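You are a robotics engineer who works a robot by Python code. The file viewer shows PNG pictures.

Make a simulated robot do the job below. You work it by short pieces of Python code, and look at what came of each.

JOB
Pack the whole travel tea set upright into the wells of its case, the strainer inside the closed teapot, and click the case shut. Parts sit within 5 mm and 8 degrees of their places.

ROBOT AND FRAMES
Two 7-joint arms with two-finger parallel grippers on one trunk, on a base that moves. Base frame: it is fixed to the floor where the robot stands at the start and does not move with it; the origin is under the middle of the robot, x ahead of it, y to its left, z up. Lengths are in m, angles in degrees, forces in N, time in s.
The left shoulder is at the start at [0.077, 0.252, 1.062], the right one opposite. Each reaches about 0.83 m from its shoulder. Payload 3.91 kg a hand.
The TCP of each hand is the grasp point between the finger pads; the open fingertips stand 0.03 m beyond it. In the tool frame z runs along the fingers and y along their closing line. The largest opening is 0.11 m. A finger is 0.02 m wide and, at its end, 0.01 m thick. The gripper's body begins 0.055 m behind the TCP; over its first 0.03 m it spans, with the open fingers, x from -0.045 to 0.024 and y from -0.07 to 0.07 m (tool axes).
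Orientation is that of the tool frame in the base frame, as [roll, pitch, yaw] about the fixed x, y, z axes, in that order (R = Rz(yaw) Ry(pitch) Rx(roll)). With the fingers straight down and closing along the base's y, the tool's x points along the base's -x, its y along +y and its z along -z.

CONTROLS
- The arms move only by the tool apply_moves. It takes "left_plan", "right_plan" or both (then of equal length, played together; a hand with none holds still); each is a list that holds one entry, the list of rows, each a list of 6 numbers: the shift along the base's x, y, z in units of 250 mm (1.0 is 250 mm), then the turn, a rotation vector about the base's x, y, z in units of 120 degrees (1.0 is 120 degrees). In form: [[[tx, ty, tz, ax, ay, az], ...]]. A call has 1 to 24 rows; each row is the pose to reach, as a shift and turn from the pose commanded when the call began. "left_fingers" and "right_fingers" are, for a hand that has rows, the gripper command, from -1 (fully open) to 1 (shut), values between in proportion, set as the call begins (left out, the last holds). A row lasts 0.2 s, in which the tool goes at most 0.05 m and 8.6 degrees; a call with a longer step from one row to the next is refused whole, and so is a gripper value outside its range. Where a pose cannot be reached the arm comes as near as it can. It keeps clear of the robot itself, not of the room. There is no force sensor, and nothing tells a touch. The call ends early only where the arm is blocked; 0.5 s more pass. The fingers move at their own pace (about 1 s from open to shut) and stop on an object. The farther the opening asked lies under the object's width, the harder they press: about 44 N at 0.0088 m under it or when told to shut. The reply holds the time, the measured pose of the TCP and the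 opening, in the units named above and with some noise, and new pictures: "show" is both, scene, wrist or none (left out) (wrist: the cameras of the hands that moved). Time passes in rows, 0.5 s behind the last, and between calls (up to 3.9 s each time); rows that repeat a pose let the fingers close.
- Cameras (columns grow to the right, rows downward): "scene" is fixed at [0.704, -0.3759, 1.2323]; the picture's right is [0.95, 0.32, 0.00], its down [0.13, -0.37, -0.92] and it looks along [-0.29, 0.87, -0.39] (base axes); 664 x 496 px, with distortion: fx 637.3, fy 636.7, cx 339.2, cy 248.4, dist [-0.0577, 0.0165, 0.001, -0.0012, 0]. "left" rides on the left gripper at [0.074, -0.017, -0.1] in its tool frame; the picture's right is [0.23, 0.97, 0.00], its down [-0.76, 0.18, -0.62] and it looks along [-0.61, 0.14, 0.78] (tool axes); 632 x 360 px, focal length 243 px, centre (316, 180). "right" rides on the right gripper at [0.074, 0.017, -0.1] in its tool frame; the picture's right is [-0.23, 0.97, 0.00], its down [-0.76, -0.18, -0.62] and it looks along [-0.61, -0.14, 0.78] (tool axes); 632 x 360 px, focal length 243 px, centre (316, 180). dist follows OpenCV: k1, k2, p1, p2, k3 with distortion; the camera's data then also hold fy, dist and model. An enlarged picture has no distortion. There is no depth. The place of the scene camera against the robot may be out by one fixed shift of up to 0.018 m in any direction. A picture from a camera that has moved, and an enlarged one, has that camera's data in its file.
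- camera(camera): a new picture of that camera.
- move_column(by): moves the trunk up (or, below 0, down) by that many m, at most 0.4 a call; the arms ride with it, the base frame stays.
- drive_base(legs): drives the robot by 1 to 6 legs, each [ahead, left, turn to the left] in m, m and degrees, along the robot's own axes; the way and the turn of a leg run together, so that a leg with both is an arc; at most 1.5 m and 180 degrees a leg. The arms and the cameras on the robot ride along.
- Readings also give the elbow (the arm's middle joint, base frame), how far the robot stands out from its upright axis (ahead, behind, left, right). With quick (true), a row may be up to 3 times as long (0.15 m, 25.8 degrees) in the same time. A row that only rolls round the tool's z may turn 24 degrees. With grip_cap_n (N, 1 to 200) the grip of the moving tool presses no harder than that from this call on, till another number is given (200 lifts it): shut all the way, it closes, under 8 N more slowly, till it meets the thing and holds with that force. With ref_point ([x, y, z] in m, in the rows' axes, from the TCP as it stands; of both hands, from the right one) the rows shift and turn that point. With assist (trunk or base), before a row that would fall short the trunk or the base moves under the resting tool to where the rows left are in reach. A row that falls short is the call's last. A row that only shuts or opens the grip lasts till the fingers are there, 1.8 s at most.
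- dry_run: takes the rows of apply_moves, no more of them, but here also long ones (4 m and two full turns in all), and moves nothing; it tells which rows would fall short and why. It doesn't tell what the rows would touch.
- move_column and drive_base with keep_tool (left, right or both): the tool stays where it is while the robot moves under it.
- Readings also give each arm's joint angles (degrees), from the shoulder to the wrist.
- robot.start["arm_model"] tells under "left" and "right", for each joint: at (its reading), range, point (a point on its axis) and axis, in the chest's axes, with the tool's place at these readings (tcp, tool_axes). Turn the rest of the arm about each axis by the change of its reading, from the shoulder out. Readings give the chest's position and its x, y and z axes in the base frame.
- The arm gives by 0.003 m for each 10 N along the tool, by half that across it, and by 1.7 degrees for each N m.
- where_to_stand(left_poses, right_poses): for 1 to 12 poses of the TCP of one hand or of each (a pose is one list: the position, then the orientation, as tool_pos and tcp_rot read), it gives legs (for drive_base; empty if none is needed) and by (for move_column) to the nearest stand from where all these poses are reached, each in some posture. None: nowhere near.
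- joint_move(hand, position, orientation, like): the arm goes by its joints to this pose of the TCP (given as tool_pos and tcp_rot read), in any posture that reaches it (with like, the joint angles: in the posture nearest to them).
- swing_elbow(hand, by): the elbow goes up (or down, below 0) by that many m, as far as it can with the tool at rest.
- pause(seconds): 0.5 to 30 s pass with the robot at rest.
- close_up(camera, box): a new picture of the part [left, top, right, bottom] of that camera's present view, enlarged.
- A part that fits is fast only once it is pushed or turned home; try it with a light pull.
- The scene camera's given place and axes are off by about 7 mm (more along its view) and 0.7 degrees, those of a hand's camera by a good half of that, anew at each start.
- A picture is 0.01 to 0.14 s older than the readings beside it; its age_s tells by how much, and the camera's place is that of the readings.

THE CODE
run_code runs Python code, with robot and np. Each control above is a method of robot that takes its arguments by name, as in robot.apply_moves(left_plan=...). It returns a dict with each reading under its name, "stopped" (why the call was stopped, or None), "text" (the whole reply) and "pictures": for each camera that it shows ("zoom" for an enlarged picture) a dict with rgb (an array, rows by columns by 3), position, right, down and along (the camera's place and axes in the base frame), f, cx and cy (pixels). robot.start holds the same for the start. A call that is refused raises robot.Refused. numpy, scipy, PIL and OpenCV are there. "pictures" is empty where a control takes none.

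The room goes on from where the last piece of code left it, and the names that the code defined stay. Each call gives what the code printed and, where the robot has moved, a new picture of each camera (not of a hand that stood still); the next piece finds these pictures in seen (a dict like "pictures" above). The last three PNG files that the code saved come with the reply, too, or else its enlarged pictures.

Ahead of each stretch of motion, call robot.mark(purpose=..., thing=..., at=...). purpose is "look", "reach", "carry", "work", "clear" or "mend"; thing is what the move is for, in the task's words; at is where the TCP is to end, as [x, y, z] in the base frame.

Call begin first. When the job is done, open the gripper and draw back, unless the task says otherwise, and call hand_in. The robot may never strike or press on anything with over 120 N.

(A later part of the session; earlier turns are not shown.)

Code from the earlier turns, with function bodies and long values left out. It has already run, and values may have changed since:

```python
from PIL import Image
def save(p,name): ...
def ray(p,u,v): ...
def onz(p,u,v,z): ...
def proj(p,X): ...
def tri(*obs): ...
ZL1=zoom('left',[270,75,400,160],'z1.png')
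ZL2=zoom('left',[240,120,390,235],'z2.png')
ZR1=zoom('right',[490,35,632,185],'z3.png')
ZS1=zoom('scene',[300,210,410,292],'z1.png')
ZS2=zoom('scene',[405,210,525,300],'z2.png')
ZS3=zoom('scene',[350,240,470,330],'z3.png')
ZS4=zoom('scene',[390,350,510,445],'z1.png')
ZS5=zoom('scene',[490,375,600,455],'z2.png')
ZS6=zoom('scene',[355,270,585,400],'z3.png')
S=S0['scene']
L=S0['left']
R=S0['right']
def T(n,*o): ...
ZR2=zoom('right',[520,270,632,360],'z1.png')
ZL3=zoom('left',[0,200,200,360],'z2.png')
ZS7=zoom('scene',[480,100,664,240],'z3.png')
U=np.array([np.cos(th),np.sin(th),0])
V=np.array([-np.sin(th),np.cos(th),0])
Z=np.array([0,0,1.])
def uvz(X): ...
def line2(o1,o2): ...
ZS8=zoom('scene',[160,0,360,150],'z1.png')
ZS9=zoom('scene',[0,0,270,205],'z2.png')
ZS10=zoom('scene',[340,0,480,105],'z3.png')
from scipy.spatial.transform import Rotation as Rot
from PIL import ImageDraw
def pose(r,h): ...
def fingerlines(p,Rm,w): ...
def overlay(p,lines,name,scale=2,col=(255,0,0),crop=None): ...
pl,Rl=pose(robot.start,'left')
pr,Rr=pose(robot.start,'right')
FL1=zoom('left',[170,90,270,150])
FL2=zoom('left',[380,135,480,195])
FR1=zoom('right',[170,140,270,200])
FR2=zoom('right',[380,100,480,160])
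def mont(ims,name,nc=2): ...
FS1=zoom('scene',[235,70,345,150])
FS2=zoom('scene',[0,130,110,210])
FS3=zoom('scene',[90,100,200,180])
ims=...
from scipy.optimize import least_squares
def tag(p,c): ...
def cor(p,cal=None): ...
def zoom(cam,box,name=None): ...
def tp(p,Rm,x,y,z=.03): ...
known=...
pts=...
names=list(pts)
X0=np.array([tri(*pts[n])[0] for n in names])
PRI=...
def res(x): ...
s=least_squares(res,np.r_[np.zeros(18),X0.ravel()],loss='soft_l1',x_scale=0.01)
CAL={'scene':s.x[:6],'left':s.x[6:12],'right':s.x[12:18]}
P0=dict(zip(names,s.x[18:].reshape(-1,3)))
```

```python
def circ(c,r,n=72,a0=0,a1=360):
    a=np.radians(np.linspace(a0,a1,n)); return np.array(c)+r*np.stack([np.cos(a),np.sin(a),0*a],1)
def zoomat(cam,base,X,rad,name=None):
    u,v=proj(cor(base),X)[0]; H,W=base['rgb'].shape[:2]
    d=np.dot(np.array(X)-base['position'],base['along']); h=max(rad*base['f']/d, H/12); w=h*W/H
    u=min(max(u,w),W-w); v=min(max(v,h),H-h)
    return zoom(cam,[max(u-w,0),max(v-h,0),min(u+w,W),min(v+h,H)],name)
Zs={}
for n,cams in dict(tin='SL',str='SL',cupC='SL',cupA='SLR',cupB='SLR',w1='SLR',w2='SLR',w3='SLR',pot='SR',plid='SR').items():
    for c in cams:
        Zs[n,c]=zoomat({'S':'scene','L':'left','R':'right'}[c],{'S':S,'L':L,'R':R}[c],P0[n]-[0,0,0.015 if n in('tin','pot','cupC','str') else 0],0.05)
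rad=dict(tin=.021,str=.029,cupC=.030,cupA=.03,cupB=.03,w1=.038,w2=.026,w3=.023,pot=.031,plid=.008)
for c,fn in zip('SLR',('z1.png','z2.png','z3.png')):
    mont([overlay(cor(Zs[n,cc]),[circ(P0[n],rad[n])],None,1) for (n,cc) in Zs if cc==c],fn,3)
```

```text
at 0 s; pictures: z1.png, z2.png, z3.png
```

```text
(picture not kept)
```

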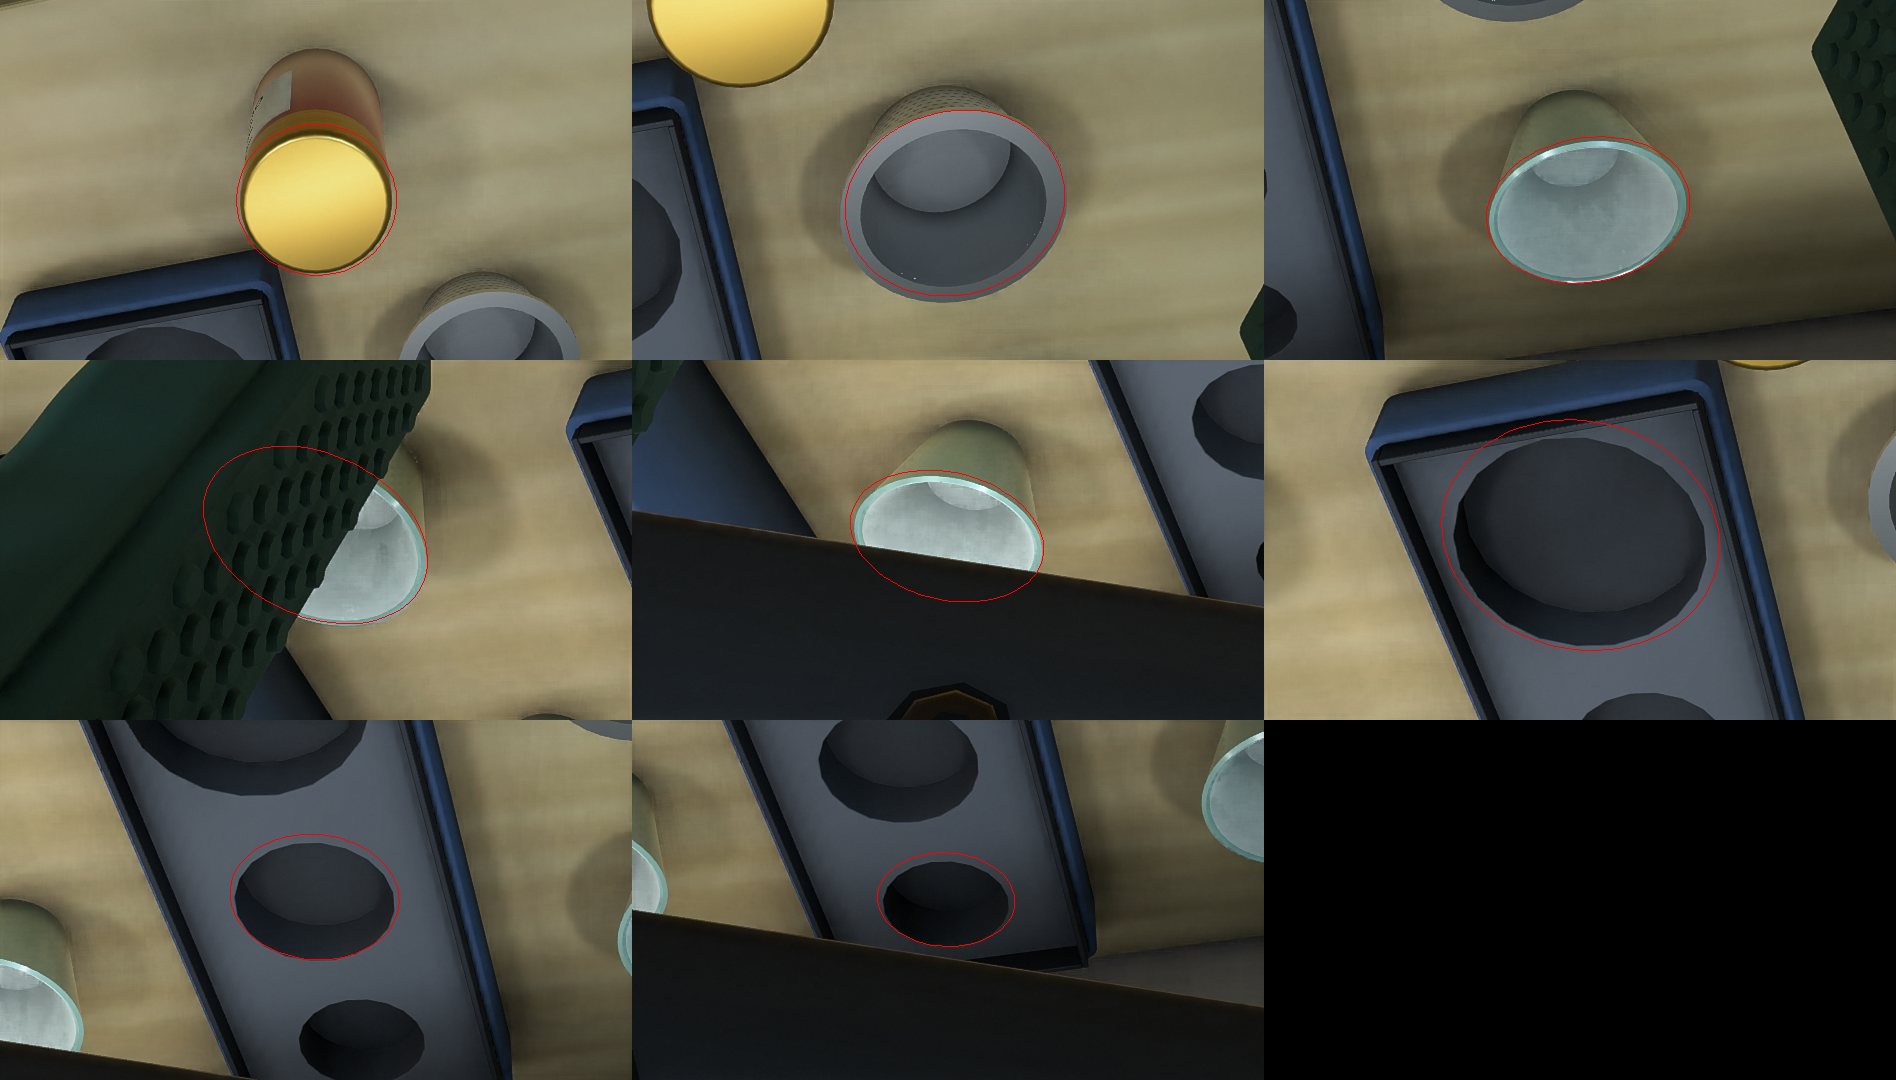

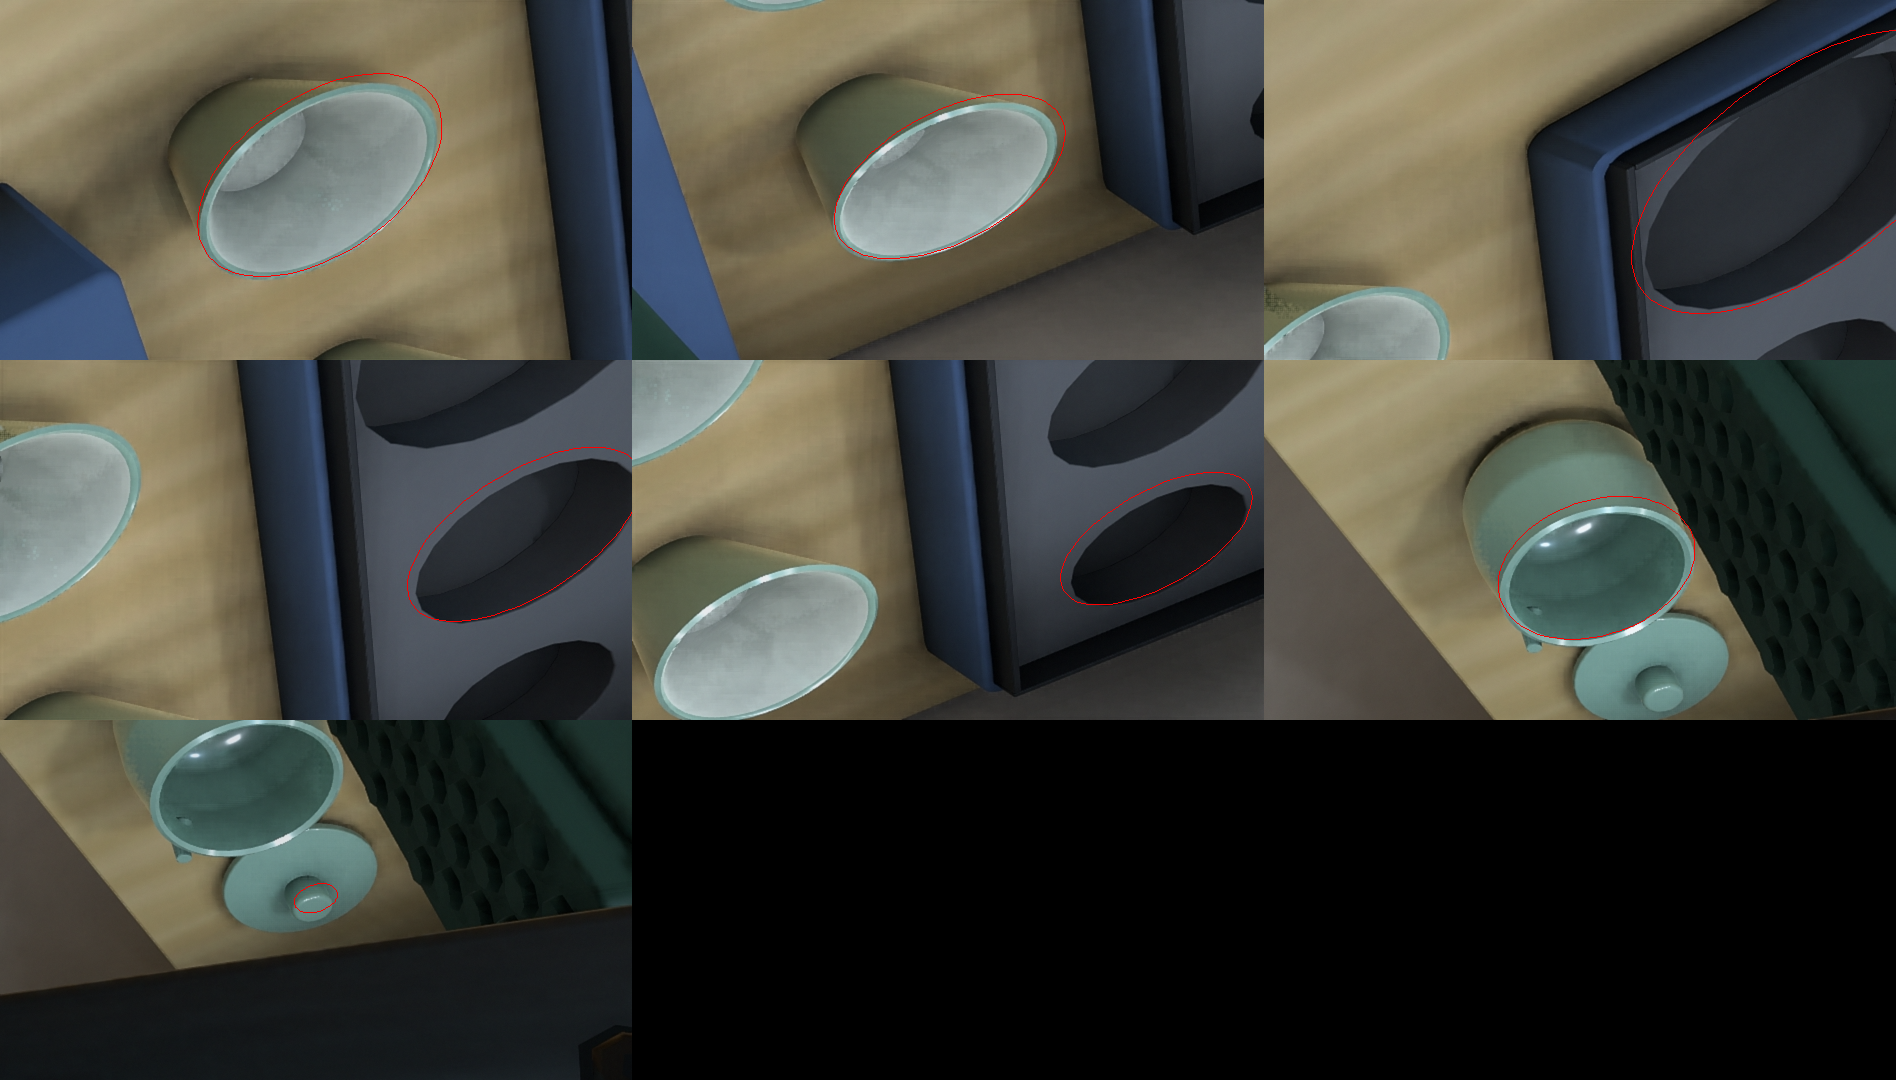

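```python
from scipy.ndimage import map_coordinates, gaussian_filter
def prep(p):
    if '_g' not in p:
        im=np.sqrt(p['rgb'].astype(float)*255); p['_g']=[gaussian_filter(im[...,k],0.8) for k in range(3)]
    return p['_g']
def samp(p,q):
    g=prep(p); return np.stack([map_coordinates(c,[q[...,1]-0.5,q[...,0]-0.5],order=1,mode='nearest') for c in g],-1)
def normals(q):
    t=np.gradient(q,axis=0); n=np.stack([t[:,1],-t[:,0]],1); n/=np.linalg.norm(n,axis=1)[:,None]
    if np.mean(np.sum(n*(q-q.mean(0)),1))<0: n=-n
    return n
def egrad(p,q,n,sign=0):
    d=samp(p,q+n)-samp(p,q-n)
    return np.linalg.norm(d,axis=-1) if sign==0 else sign*d.sum(-1)/1.7
def findcirc(p,c,r,sign=0,srch=10,drs=(-.001,-.0005,0,.0005,.001),arc=(0,360),loc=2.5,thr=6,N=120):
    pc=cor(p); best=None; H,W=p['rgb'].shape[:2]
    sh=np.array([(i,j) for i in np.arange(-srch,srch+.1) for j in np.arange(-srch,srch+.1)])
    for dr in drs:
        q=proj(pc,circ(c,r+dr,N,*arc)); n=normals(q)
        sc=np.minimum(egrad(p,q[None]+sh[:,None],n[None],sign),25).mean(1); k=sc.argmax()
        if best is None or sc[k]>best[0]: best=(sc[k],q+sh[k],n,dr,sh[k])
    _,q,n,dr,s_=best
    ts=np.arange(-loc,loc+.01,.25); g=egrad(p,q[None]+ts[:,None,None]*n[None],n[None],sign); k=g.argmax(0)
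    ok=(g.max(0)>thr)&(k>0)&(k<len(ts)-1); e=q+ts[k][:,None]*n
    ok&=(e[:,0]>3)&(e[:,0]<W-3)&(e[:,1]>3)&(e[:,1]<H-3)
    return e[ok]
def showpts(p,es,lines=(),scale=1):
    im=overlay(cor(p),lines,None,scale,col=(255,255,0)); d=ImageDraw.Draw(im)
    for e in es:
        for x,y in e*scale: d.rectangle([x-1,y-1,x,y],fill=(255,0,0))
    return im
C={'str':np.r_[P0['str'],.0297],'stri':np.r_[P0['str'],.0245],'cupC':np.r_[P0['cupC'],.0293],'cupA':np.r_[P0['cupA'],.0293],'cupB':np.r_[P0['cupB']-[0,0,.0015],.0293],
'w1':np.r_[P0['w1'],.0345],'w2':np.r_[P0['w2'],.0243],'w3':np.r_[P0['w3'],.021],'pot':np.r_[P0['pot'],.0305],'poti':np.r_[P0['pot'],.0278]}
E=[]
for n in C:
    b=n[:-1] if n in('stri','poti') else n
    for c in 'SLR':
        if (b,c) in Zs and (b,c) not in (('w1','R'),):
            e=findcirc(Zs[b,c],C[n][:3],C[n][3],sign=1 if n[0]=='w' or n in('stri','poti') else (-1 if n in('cupA','cupB','cupC','pot') else 0),drs=(-.0005,0,.0005),thr=4 if n[0]=='w' else 6)
            E.append((n,Zs[b,c],e))
for c,fn in zip(('scene','left','right'),('z1.png','z2.png','z3.png')):
    mont([showpts(p,[e]) for n,p,e in E if p['cam']==c],fn,3)
```

```text
at 0 s; pictures: z1.png, z2.png, z3.png
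```

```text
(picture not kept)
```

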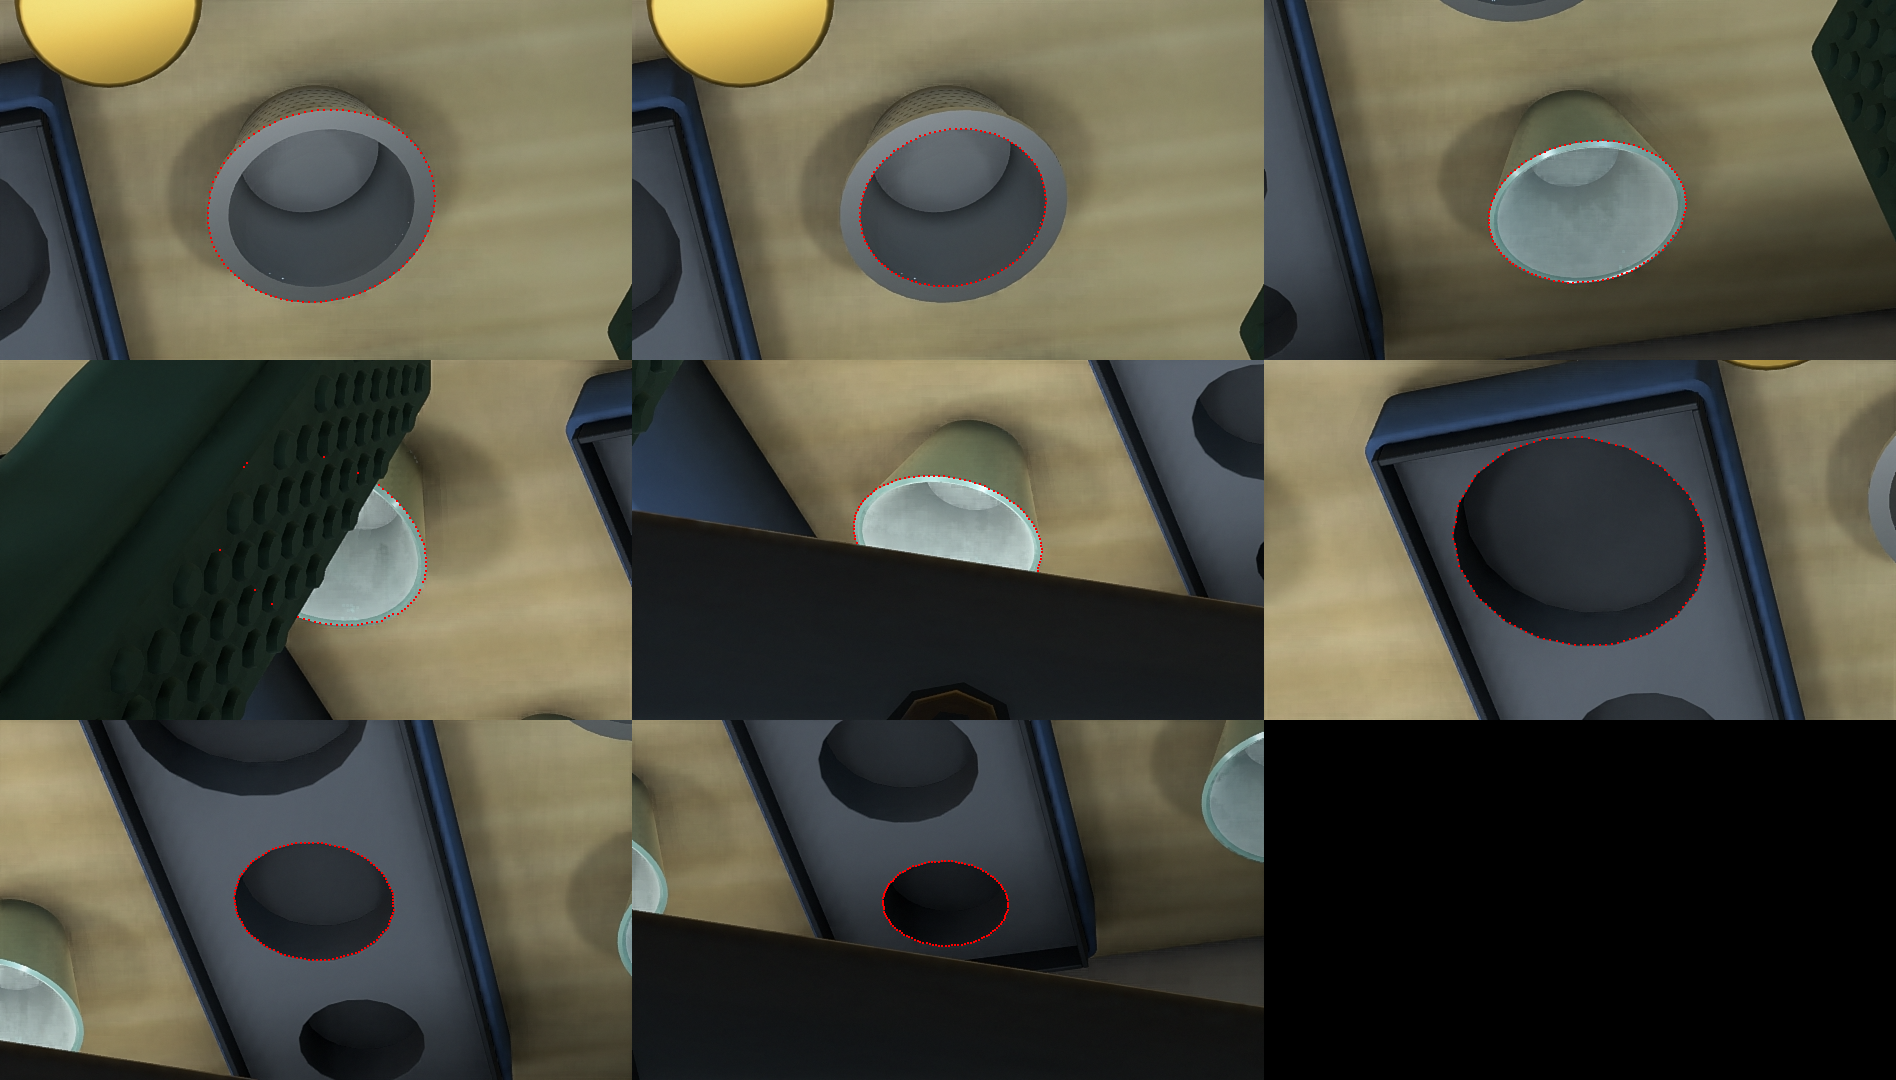

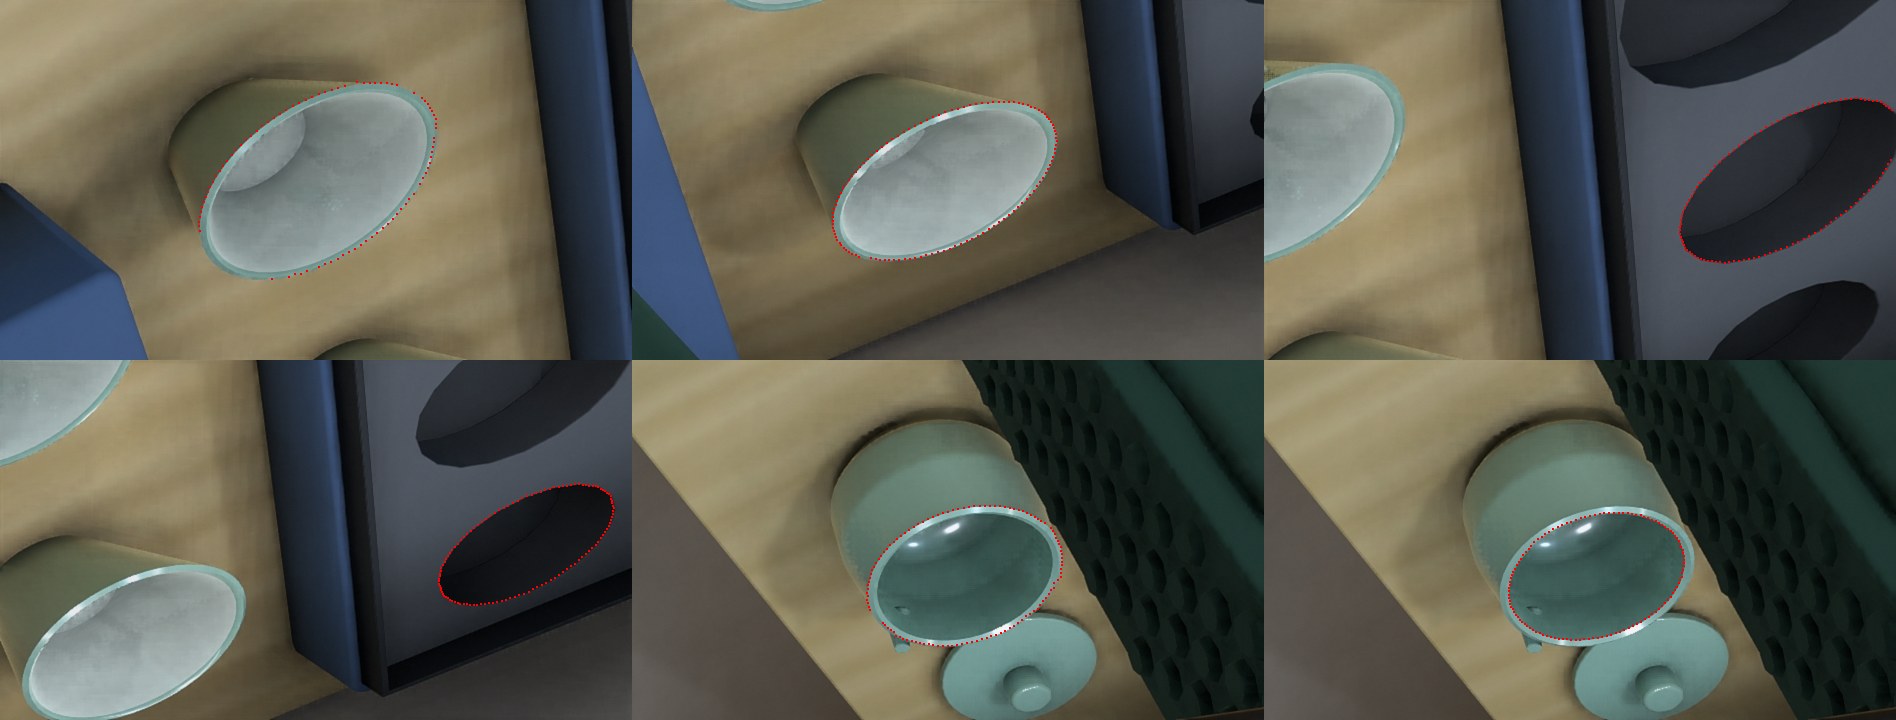

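```python
def cres(pc,e,c,r):
    # pixel distance of edge points e from the projected horizontal circle (undistorted pictures only)
    def rr(e):
        d=pc['along']+((e[:,0:1]-pc['cx'])/pc['f'])*pc['right']+((e[:,1:2]-pc['cy'])/pc['f'])*pc['down']
        X=pc['position']+d*((c[2]-pc['position'][2])/d[:,2:3]); return np.hypot(X[:,0]-c[0],X[:,1]-c[1])
    a=rr(e); g=np.hypot(rr(e+[.5,0])-a,rr(e+[0,.5])-a)*2
    return (a-r)/g
def BA(E,known,Cinit,ties,extra=None,verbose=True):
    cn=list(Cinit)
    def unpack(x):
        return {'scene':x[:6],'left':x[6:12],'right':x[12:18]},dict(zip(cn,x[18:].reshape(-1,4)))
    def res(x):
        cal,Cc=unpack(x); r=[cal[k]/PRI[k] for k in cal]
        for p,X,uv in known:
            d=np.linalg.norm(X-p['position']); r.append((proj(cor(p,cal),X)[0]-uv)/(p['f']*0.0005/d))
        for n,p,e in E:
            r.append(cres(cor(p,cal),e,Cc[n][:3],Cc[n][3])/(1.0*np.sqrt(max(len(e),8)/8)))
        for a,b,idx in ties: r.append((Cc[a][idx]-Cc[b][idx])/0.0001)
        return np.concatenate(r)
    s=least_squares(res,np.r_[CAL['scene'],CAL['left'],CAL['right'],np.concatenate([Cinit[n] for n in cn])],loss='soft_l1',x_scale=0.01)
    cal,Cc=unpack(s.x); sd=np.sqrt(np.diag(np.linalg.inv(s.jac.T@s.jac)))
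    if verbose:
        for i,k in enumerate(cal): print(k,np.round(cal[k][:3]*1000,1),np.round(np.degrees(cal[k][3:]),2),'sd',np.round(sd[6*i:6*i+3]*1000,1),np.round(np.degrees(sd[6*i+3:6*i+6]),2))
        for i,n in enumerate(cn): print(n,Cc[n],uvz(Cc[n][:3]),'sd',np.round(sd[18+4*i:22+4*i]*1000,1))
        print([(n,p['cam'][0],round(float(np.median(np.abs(cres(cor(p,cal),e,Cc[n][:3],Cc[n][3])))),2)) for n,p,e in E])
        print([np.round((proj(cor(p,cal),X)[0]-uv)/(p['f']*0.001/np.linalg.norm(X-p['position'])),1).tolist() for p,X,uv in known])
    return cal,Cc
E=[(n,p,(e[e[:,1]<275] if (n=='cupB' and p['cam']=='scene') else e)) for n,p,e in E]
ties=[('str','stri',[0,1,2]),('pot','poti',[0,1,2]),('cupA','cupB',[2,3]),('cupA','cupC',[2,3]),('w1','w2',[2]),('w1','w3',[2])]
CAL,C=BA(E,known,C,ties)
```

```text
scene [10.2 -2.8 -6.3] [-0.18 -0.35 -0.28] sd [1.7 0.7 2.3] [0.05 0.09 0.07]
left [-3.9  0.4  4.2] [-0.13 -0.44 -0.06] sd [0.7 0.4 0.6] [0.09 0.2  0.08]
right [ 1.  -2.9 -1.6] [ 0.07 -0.15 -0.32] sd [0.4 0.5 0.7] [0.11 0.08 0.06]
str [0.4514 0.5761 0.833  0.0303] [0.6502 0.3359 0.833 ] sd [0.5 1.  0.7 0.1]
stri [0.4514 0.5761 0.833  0.0248] [0.6502 0.3359 0.833 ] sd [0.5 1.  0.7 0.1]
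cupC [0.5386 0.6255 0.8411 0.0294] [0.7502 0.3445 0.8411] sd [0.7 1.3 0.7 0.1]
cupA [0.5225 0.3535 0.8411 0.0293] [0.6222 0.1039 0.8411] sd [0.7 0.7 0.7 0.1]
cupB [0.6271 0.4155 0.8412 0.0293] [0.7432 0.1168 0.8412] sd [0.9 1.  0.7 0.1]
w1 [0.4978 0.4755 0.8239 0.0347] [0.6506 0.2251 0.8239] sd [0.6 0.9 0.8 0.1]
w2 [0.5695 0.5082 0.8239 0.0246] [0.7293 0.225  0.8239] sd [0.8 1.1 0.8 0.1]
w3 [0.6284 0.5351 0.8239 0.021 ] [0.7941 0.2249 0.8239] sd [0.9 1.3 0.8 0.1]
pot [0.6409 0.1735 0.8568 0.0309] [ 0.655  -0.109   0.8568] sd [1.2 0.6 0.8 0.1]
poti [0.6409 0.1735 0.8568 0.0279] [ 0.655  -0.109   0.8568] sd [1.2 0.6 0.8 0.1]
[('str', 's', 0.19), ('str', 'l', 0.16), ('stri', 's', 0.16), ('stri', 'l', 0.13), ('cupC', 's', 0.54), ('cupC', 'l', 0.22), ('cupA', 's', 0.36), ('cupA', 'l', 0.4), ('cupA', 'r', 0.28), ('cupB', 's', 0.47), ('cupB', 'l', 0.19), ('cupB', 'r', 0.29), ('w1', 's', 0.35), ('w1', 'l', 0.34), ('w2', 's', 0.29), ('w2', 'l', 0.21), ('w2', 'r', 0.23), ('w3', 's', 0.29), ('w3', 'l', 0.24), ('w3', 'r', 0.27), ('pot', 's', 0.24), ('pot', 'r', 0.43), ('poti', 's', 0.13), ('poti', 'r', 0.24)]
[[0.8, -0.1], [0.8, 0.6], [-0.3, -0.3], [-0.5, 0.1], [0.0, -0.6], [0.4, 0.2], [-0.4, -0.2], [-0.5, 0.6], [-0.4, 0.0], [-0.4, 0.1], [-0.7, -0.1], [-0.3, 0.1], [0.9, -0.5], [1.0, -0.5]]
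at 0 s; pictures: none, as the robot has not moved
```

```python
def TT(n,*o):
    X,e=tri(*[(cor(p),u,v) for p,u,v in o]); print(n,X,uvz(X),np.round(np.array(e)*1000,1)); return X
TT('fl',(Zs['tin','S'],129*664/644,211*664/644),(L,436,34)); TT('nl',(S,314,481),(L,23,124),(R,344,149))
TT('tin',(ZS1,162,101),(ZL1,238,177)); TT('plid',(ZS5,343,187),(Zs['plid','R'],313,187))
K1=zoom('scene',[350,280,460,400]); K2=zoom('scene',[480,275,590,390]); K3=zoom('scene',[405,278,525,335]); K4=zoom('scene',[455,235,535,300]);K5=zoom('scene',[345,240,425,305])
K6=zoom('right',[430,100,530,200]); K7=zoom('left',[90,135,210,215]); K8=zoom('left',[240,115,330,175])
mont([Image.fromarray(p['rgb']) for p in (K1,K2,K3,K4)],'z1.png'); mont([Image.fromarray(p['rgb']) for p in (K5,K6,K7,K8)],'z2.png')
```

```text
fl [0.2772 0.6325 0.8009] [0.5154 0.4596 0.8009] [0.2 0.2]
nl [0.542  0.0521 0.7988] [ 0.5145 -0.1783  0.7988] [0.4 1.2 0.9]
tin [0.39   0.5036 0.8704] [0.5642 0.2956 0.8704] [0.4 0.4]
plid [0.7448 0.212  0.8218] [ 0.7655 -0.1173  0.8218] [0.3 0.3]
at 0 s; pictures: z1.png, z2.png
```

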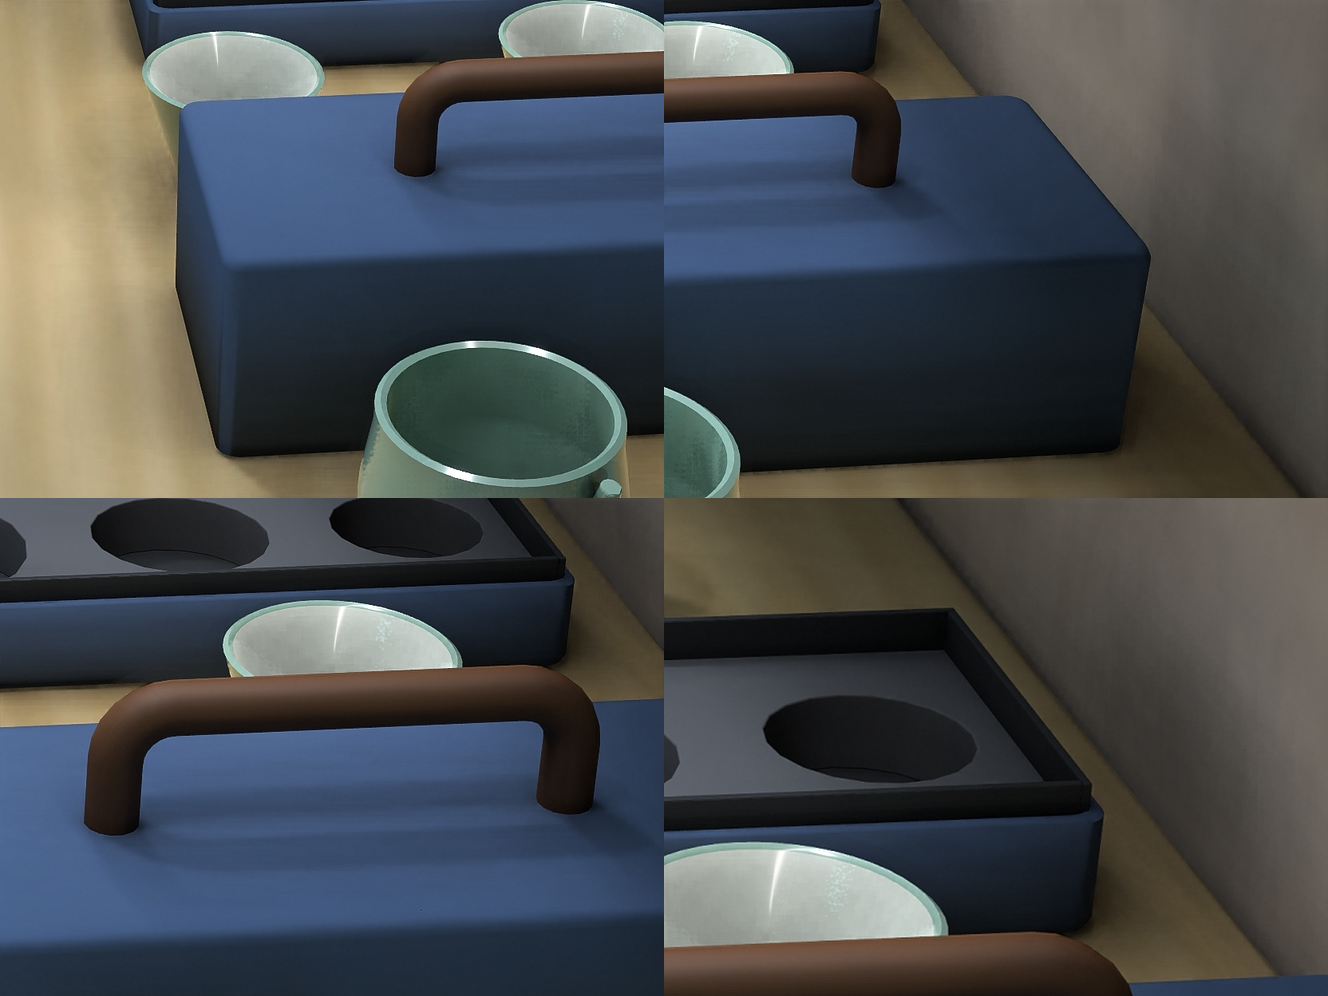

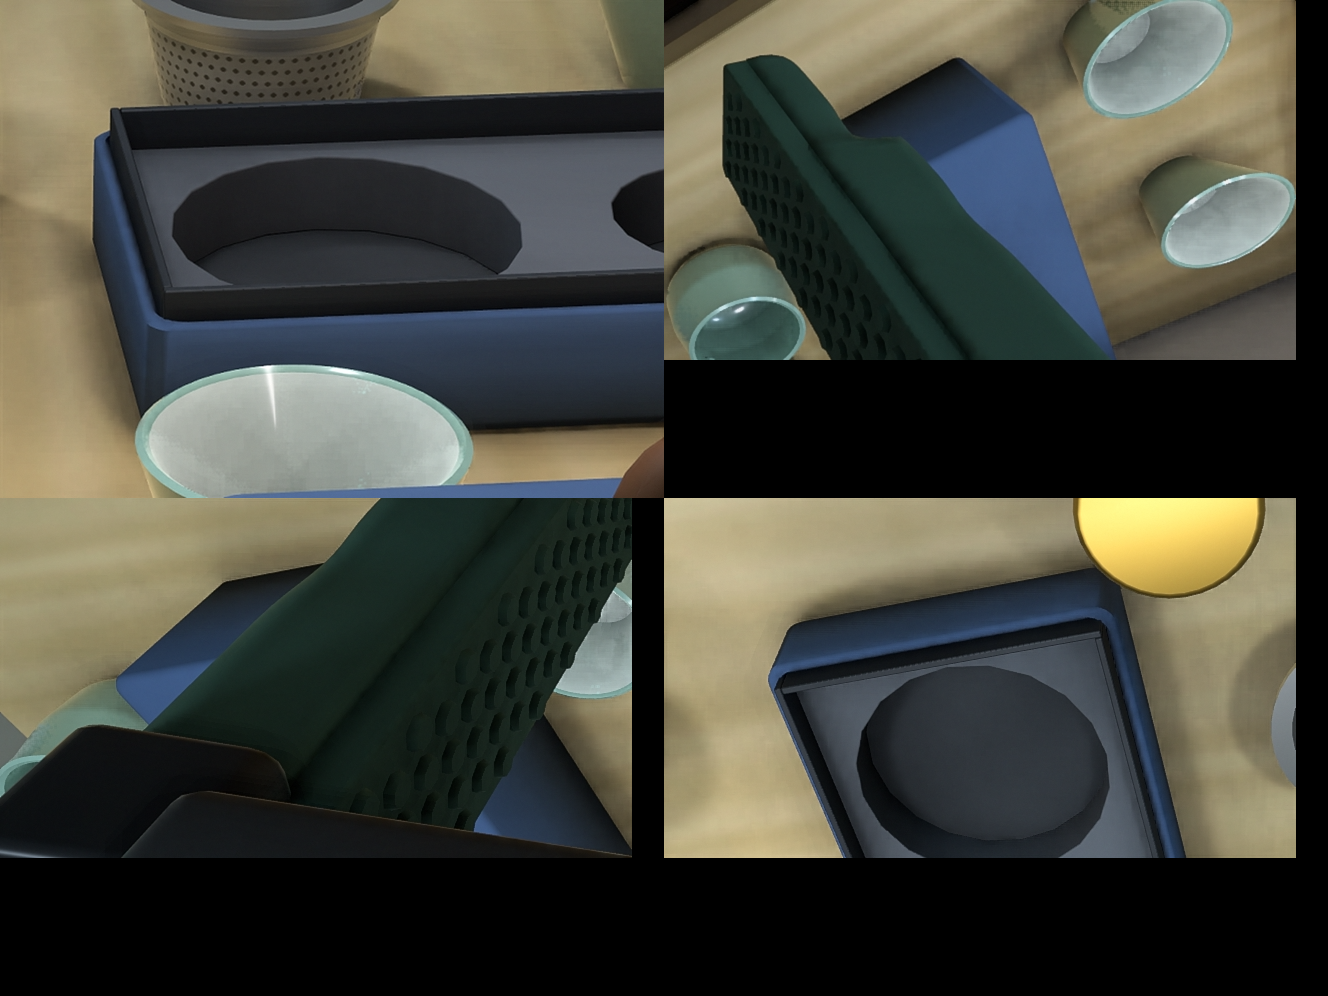

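```python
ZT=0.800
def W(u,v,z): return u*U+v*V+z*Z
def oz(p,u,v,z): return uvz(onz(cor(p),u,v,z))
def ov(p,u,v,vv):
    o,d=ray(cor(p),u,v); o,d=uvz(o),uvz(d); return o+d*(vv-o[1])/d[1]
TT('rim near-left',(K5,165,291),(K8,776-664,690-498)); TT('rim far-left',(K5,110,108),(K8,1103-664,631-498))
TT('rim far-right',(K4,952-664,608-498),(Zs['w3','L'],1087-632,966-720)); TT('rim near-right',(K4,1090-664,783-498),(Zs['w3','R'],1017-632,696-360))
print('lid bottom',oz(K1,176,286,ZT),oz(K1,215,448,ZT),oz(K1,235,457,ZT),oz(K2,1110-664,451,ZT),oz(K2,1121-664,442,ZT),oz(K6,960-664,57,ZT),oz(K6,846-664,120,ZT),oz(K7,224,582-498,ZT),oz(K7,325,563-498,ZT),oz(K7,545,714-498,ZT),oz(K7,630,848-498,ZT))
print('case bottom',oz(K5,94,242,ZT),oz(K5,139,413,ZT),oz(K5,480,430,ZT),oz(K5,660,423,ZT),oz(K4,1070-664,933-498,ZT),oz(K4,1091-664,921-498,ZT),oz(K8,800-664,622-498,ZT),oz(K8,1090-664,568-498,ZT))
print('blue top',ov(K5,400,312,0.177),ov(K4,900-664,820-498,.177))
print('well floor',ov(K5,345,229,0.225+.0347),ov(K5,345,157,0.225+.0347))
print('lid top',ov(K1,400,256,-0.045),ov(K1,300,98,0.05))
print('handle',[ov(K3,*q,0.002) for q in ((112,822-498),(565,800-498),(340,672-498),(340,728-498),(84,820-498),(140,820-498))])
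```

```text
rim near-left [0.4773 0.4193 0.8329] [0.6085 0.1826 0.8329] [0.1 0.1]
rim far-left [0.4412 0.4981 0.8327] [0.6085 0.2692 0.8327] [0.2 0.2]
rim far-right [0.6376 0.5864 0.8329] [0.8239 0.2677 0.8329] [0.2 0.2]
rim near-right [0.6735 0.5091 0.8327] [0.8243 0.1825 0.8327] [0. 0.]
lid bottom [0.5962 0.044  0.8   ] [ 0.5956 -0.0396  0.8   ] [ 0.6005 -0.0443  0.8   ] [ 0.8157 -0.0443  0.8   ] [ 0.8205 -0.0405  0.8   ] [0.599  0.0458 0.8   ] [ 0.5991 -0.0114  0.8   ] [ 0.5967 -0.045   0.8   ] [ 0.5968 -0.001   0.8   ] [0.6824 0.045  0.8   ] [0.7657 0.0441 0.8   ]
case bottom [0.606  0.2739 0.8   ] [0.6056 0.1962 0.8   ] [0.6703 0.1831 0.8   ] [0.7056 0.1827 0.8   ] [0.8238 0.1825 0.8   ] [0.8297 0.1872 0.8   ] [0.6068 0.1828 0.8   ] [0.6068 0.2647 0.8   ]
blue top [0.6525 0.177  0.8292] [0.785  0.177  0.8291]
well floor [0.6564 0.2597 0.8075] [0.6559 0.2597 0.8239]
lid top [ 0.6434 -0.045   0.8627] [0.6336 0.05   0.8603]
handle [array([0.658 , 0.002 , 0.8627]), array([0.7582, 0.002 , 0.8629]), array([0.7053, 0.002 , 0.8966]), array([0.7064, 0.002 , 0.8831]), array([0.6519, 0.002 , 0.8635]), array([0.6641, 0.002 , 0.8628])]
at 0 s; pictures: none, as the robot has not moved
```

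```python
print('bottom',line2((cor(ZS7),264,393),(cor(ZR2),550,186)))
print('top',line2((cor(ZS7),275,299),(cor(ZR2),580,265)))
print('far',ov(ZS10,100,237,0.45),ov(ZS10,100,192,0.45),ov(ZS10,100,237,0.40),ov(ZS10,100,237,0.50))
def rect(cu,cv,hu,hv,z,yaw=0):
    a=np.radians(yaw); M=np.array([[np.cos(a),-np.sin(a)],[np.sin(a),np.cos(a)]])
    return np.array([W(*(np.array([cu,cv])+M@[su*hu,sv*hv]),z) for su,sv in ((-1,-1),(1,-1),(1,1),(-1,1),(-1,-1))])
def box(cu,cv,hu,hv,z0,z1,yaw=0):
    a,b=rect(cu,cv,hu,hv,z0,yaw),rect(cu,cv,hu,hv,z1,yaw); return [a,b]+[np.array([a[i],b[i]]) for i in range(4)]
def rev(c,prof): return [circ([c[0],c[1],z],r) for z,r in prof]
tin=np.array([0.39,0.5036]); plid=np.array([0.7448,0.212])
M=box(.7163,.2255,.1115,.0465,.8,.827)+[rect(.7163,.2255,.1078,.043,.8328)]+box(.7082,.0005,.1115,.0465,.8,.8625)
M+=rev(tin,[(.8015,.0195),(.853,.0201),(.8685,.0201)])+rev(plid,[(.804,.0305),(.808,.0305),(.8095,.008),(.820,.008)])
M+=rev(C['pot'],[(.8,.022),(.806,.029),(.818,.0335),(.832,.0335)])+rev(C['cupC'],[(.8,.0165)])+rev(C['cupA'],[(.8,.0165)])+rev(C['cupB'],[(.8,.0165)])+rev(C['str'],[(.8,.021),(.831,.0262)])
mont([overlay(cor(p),M,None,1) for p in (K1,K2,K5,K4,ZS4,ZS5)],'z1.png',3)
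mont([overlay(cor(p),M,None,1) for p in (ZS1,Zs['cupC','S'],Zs['tin','L'],Zs['str','L'],Zs['cupC','L'],Zs['cupA','R'],K6,K8,Zs['pot','R'])],'z2.png',3)
```

```text
bottom (array([ 0.6525, -0.3049,  1.1115]), array([0.6525, 0.0062, 1.1115]))
top (array([ 0.6537, -0.3014,  1.1268]), array([0.6537, 0.0002, 1.1268]))
far [0.6343 0.45   1.125 ] [0.634  0.45   1.1404] [0.6278 0.4    1.1302] [0.6407 0.5    1.1199]
at 0 s; pictures: z1.png, z2.png
```

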